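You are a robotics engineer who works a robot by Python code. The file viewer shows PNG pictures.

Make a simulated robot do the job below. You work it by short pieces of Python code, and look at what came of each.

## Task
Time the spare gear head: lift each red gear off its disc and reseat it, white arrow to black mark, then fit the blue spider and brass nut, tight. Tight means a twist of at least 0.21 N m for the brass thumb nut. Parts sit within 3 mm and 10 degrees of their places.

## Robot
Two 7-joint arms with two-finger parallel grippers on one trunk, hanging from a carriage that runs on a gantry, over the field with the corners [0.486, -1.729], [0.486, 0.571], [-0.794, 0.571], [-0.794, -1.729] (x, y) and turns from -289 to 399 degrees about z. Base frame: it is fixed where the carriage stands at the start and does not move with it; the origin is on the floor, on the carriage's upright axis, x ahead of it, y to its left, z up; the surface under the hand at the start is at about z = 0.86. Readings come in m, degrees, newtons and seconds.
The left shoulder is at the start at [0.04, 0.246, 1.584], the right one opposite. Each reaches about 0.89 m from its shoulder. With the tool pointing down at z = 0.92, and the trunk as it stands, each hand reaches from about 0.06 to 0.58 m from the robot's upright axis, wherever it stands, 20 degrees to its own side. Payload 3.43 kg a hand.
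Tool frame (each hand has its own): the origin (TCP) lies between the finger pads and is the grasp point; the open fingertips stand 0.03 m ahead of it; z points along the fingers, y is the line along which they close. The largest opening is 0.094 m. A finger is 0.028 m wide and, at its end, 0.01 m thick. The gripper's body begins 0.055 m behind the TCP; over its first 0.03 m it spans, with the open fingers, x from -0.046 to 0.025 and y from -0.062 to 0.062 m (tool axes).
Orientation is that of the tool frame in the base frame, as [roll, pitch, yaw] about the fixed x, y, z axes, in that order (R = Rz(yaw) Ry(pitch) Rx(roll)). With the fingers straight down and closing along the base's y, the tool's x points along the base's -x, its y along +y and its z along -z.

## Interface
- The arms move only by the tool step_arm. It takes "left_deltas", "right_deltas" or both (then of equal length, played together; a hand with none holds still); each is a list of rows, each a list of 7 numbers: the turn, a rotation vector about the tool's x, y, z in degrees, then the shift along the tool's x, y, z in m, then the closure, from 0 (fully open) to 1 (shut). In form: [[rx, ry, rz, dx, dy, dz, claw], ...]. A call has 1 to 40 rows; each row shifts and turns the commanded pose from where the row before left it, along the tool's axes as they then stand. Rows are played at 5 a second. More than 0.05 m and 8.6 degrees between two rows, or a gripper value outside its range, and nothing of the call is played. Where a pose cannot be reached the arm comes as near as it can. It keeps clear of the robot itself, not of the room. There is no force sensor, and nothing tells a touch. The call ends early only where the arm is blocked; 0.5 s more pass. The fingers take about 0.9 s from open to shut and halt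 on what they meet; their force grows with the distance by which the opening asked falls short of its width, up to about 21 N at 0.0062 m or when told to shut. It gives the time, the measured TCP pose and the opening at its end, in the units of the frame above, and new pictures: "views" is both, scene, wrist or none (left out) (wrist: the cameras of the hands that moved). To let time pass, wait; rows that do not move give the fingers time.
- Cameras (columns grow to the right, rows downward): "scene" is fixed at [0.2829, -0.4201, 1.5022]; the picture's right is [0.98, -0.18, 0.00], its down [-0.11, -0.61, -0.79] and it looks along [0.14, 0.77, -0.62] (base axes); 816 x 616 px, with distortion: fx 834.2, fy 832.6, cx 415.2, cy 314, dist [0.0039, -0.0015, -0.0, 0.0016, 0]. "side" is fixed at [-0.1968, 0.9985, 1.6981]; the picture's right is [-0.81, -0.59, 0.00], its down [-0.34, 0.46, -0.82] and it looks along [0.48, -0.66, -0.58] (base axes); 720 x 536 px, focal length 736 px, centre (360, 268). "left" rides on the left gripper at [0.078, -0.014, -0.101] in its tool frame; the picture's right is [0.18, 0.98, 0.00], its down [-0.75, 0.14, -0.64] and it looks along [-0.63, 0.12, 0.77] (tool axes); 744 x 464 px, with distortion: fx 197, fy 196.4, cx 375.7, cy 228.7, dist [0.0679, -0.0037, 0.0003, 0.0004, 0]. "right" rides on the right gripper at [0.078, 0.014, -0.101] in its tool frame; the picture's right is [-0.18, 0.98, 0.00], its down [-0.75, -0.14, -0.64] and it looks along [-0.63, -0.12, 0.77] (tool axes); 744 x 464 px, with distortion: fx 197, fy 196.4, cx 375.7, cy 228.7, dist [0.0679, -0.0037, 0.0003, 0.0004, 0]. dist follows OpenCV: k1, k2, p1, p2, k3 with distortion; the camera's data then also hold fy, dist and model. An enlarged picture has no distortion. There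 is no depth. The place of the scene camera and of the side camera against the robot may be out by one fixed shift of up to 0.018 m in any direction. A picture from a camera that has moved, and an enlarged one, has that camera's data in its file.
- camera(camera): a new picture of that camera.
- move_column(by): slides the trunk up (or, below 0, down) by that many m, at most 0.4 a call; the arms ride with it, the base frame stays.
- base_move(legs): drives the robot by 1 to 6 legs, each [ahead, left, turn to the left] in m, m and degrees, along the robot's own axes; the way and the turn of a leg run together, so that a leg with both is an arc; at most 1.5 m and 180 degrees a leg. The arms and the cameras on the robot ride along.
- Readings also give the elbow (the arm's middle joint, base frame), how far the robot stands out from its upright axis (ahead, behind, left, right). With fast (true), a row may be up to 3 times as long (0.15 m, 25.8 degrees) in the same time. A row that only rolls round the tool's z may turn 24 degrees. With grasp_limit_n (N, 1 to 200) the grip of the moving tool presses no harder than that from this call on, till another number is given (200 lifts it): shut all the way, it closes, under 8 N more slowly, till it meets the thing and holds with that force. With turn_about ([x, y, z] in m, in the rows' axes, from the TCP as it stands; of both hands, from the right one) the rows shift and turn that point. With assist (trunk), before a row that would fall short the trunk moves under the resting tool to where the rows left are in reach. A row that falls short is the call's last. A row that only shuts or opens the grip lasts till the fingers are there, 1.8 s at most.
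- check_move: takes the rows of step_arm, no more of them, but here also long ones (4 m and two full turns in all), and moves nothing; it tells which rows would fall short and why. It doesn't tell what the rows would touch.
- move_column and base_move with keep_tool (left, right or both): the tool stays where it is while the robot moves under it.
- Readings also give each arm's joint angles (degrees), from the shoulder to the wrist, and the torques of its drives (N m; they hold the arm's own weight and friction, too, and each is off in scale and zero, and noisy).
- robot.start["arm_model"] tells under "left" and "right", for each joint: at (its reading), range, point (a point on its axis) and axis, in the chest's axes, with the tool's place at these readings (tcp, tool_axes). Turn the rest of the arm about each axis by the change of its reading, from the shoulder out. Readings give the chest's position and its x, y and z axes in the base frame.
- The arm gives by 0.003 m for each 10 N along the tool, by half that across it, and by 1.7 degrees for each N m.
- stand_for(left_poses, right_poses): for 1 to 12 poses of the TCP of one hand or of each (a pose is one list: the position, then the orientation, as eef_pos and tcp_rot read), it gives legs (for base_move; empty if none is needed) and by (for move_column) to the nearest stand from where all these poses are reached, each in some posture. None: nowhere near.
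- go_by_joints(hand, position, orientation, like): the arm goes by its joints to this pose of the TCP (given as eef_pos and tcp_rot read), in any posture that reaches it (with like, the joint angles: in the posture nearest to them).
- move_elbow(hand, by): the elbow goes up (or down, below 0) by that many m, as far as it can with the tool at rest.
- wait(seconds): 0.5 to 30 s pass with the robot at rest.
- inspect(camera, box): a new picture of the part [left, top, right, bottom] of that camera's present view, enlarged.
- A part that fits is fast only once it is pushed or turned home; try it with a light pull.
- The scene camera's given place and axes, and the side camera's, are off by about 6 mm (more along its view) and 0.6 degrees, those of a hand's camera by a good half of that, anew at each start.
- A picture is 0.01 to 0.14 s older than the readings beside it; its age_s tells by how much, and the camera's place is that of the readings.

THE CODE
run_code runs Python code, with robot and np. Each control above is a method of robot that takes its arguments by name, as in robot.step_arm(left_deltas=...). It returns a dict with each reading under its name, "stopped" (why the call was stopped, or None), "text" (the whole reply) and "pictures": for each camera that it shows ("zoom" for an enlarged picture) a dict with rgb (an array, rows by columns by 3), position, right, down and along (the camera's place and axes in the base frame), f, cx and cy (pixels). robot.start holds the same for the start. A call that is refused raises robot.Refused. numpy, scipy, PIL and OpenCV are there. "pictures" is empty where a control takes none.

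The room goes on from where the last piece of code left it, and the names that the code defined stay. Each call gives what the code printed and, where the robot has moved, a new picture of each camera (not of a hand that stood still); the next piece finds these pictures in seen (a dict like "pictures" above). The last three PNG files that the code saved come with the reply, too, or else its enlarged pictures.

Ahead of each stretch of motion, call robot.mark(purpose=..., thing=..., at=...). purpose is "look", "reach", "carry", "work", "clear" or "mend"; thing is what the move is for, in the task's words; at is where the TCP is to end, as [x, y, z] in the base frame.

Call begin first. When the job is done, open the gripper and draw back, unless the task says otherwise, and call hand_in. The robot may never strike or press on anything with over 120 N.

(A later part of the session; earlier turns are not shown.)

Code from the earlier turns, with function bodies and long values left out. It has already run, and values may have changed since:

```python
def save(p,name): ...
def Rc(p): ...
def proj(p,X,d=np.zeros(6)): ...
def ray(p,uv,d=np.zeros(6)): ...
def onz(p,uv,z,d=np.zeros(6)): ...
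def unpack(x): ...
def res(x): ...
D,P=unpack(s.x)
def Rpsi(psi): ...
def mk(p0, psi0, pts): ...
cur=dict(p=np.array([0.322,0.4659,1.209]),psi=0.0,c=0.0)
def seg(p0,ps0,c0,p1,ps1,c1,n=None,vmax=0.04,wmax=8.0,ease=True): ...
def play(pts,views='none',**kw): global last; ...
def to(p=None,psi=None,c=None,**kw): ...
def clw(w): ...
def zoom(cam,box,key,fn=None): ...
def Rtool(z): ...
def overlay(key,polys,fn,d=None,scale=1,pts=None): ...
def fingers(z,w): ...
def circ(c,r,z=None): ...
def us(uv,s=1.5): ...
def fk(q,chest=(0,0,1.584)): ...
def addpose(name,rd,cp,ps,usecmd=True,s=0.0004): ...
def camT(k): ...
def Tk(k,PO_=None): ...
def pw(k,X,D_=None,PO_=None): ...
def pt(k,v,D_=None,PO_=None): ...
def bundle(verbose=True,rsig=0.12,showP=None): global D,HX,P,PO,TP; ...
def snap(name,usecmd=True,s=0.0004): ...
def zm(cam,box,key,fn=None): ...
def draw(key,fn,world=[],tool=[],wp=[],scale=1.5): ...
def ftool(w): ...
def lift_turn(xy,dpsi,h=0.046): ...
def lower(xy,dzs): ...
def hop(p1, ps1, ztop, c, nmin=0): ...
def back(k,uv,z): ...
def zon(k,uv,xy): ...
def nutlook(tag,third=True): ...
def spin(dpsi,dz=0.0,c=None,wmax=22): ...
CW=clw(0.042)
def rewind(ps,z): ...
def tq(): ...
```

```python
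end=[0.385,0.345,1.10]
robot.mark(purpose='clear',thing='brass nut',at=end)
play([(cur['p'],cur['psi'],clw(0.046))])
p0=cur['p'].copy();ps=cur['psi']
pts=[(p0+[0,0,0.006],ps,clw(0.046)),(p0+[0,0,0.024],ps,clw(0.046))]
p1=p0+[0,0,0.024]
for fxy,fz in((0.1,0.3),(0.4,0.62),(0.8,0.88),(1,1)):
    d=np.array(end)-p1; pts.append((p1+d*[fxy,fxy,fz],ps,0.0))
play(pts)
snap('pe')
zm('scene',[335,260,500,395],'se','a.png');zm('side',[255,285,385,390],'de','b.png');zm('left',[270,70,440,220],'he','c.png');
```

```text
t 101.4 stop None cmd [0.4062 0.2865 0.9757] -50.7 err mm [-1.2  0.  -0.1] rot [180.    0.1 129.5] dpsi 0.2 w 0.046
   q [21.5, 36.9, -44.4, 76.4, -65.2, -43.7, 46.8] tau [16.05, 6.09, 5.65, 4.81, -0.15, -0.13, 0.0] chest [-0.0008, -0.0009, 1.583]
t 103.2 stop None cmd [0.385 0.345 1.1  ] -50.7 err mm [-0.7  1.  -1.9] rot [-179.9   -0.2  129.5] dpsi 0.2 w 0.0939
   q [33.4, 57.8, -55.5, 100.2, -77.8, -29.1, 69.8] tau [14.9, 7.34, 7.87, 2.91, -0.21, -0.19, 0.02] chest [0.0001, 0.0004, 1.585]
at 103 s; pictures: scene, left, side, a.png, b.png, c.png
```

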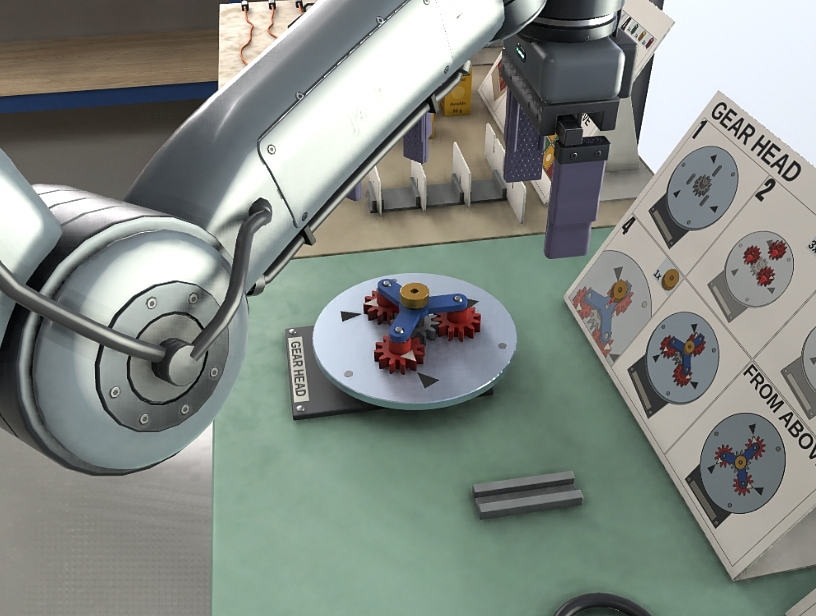

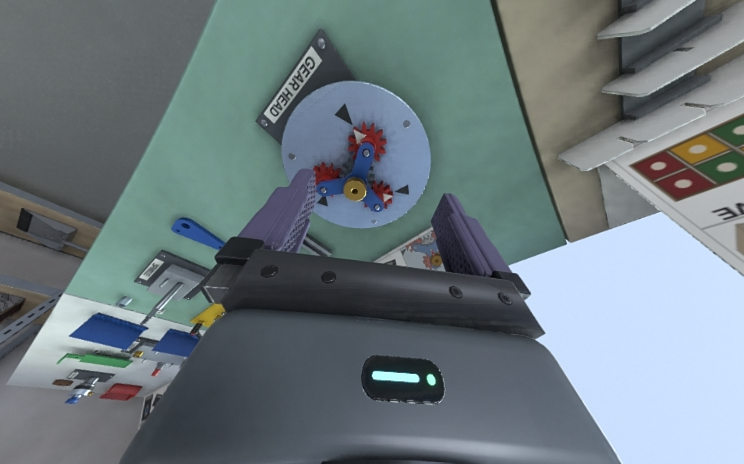

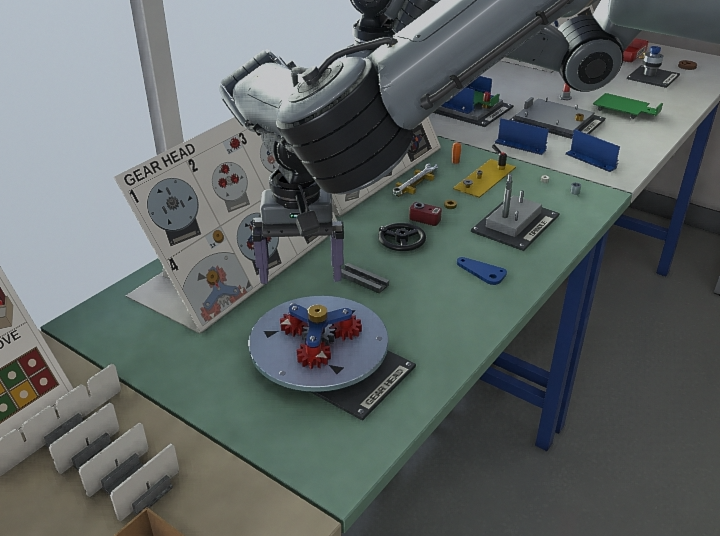

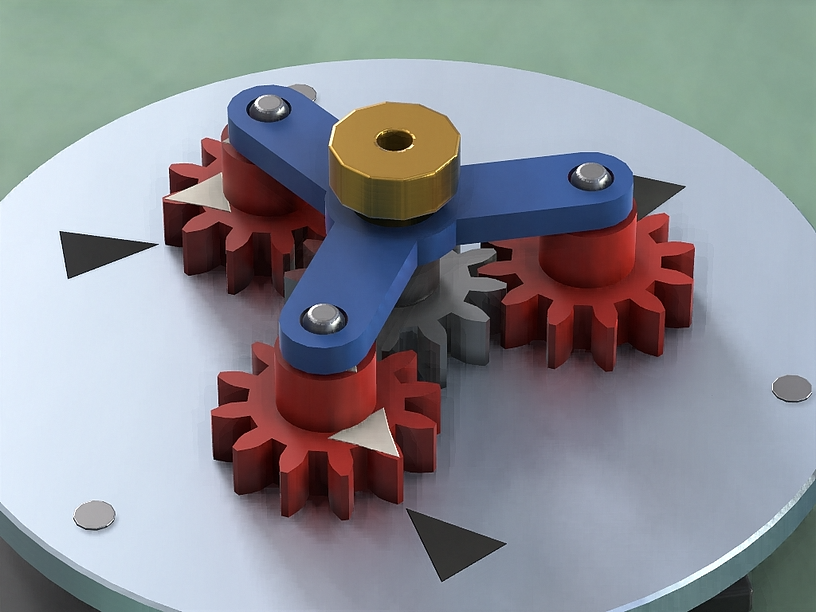

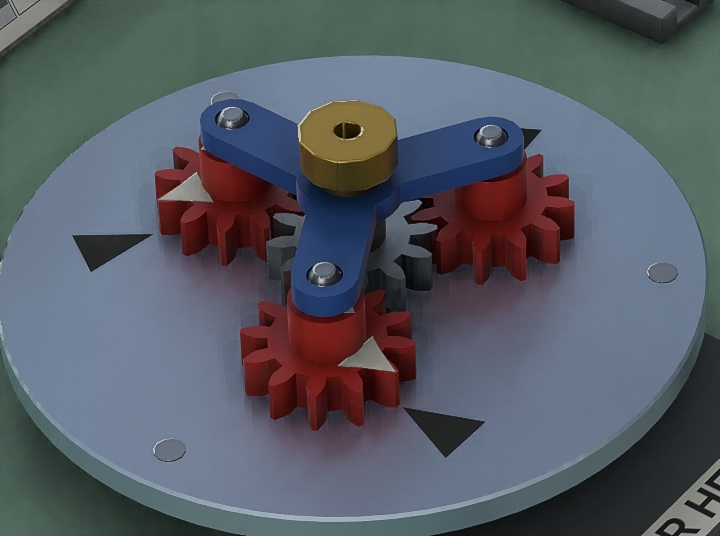

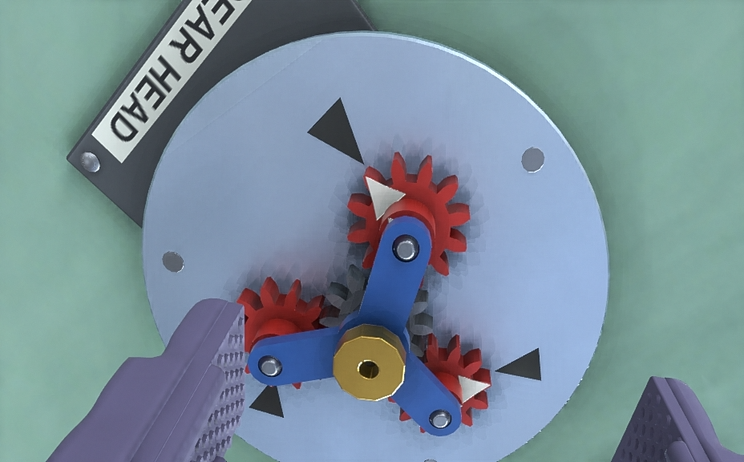

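```python
for n,k,uv,m in[('PA','se',(166,198),'TA'),('PB','de',(159,199),'TB'),('PC','se',(399,457),'TC')]:
    w=back(k,uv,0.9162); a=lambda X: np.degrees(np.arctan2(*(X-P[n])[1::-1]))
    print(n,'arrow-mark deg',round((a(w)-a((P[m+'1']+P[m+'2'])/2)+180)%360-180,1),'tip radius',np.linalg.norm((w-P[n])[:2]))
print('nut top',zon('se',(394,140),P['ST'][:2]),'spider top',zon('se',(591,177),P['PB'][:2]))
```

```text
PA arrow-mark deg -0.9 tip radius 0.027041487430040256
PB arrow-mark deg 1.5 tip radius 0.026755910579051318
PC arrow-mark deg -0.2 tip radius 0.027200110119024398
nut top (np.float64(0.9585739096919378), array([ 0.222 , -0.0011])) spider top (np.float64(0.9408472258224468), array([-0.3597, -0.0127]))
at 103 s; pictures: none, as the robot has not moved
```

Request:
hand_in()

```text
Handed in.
```

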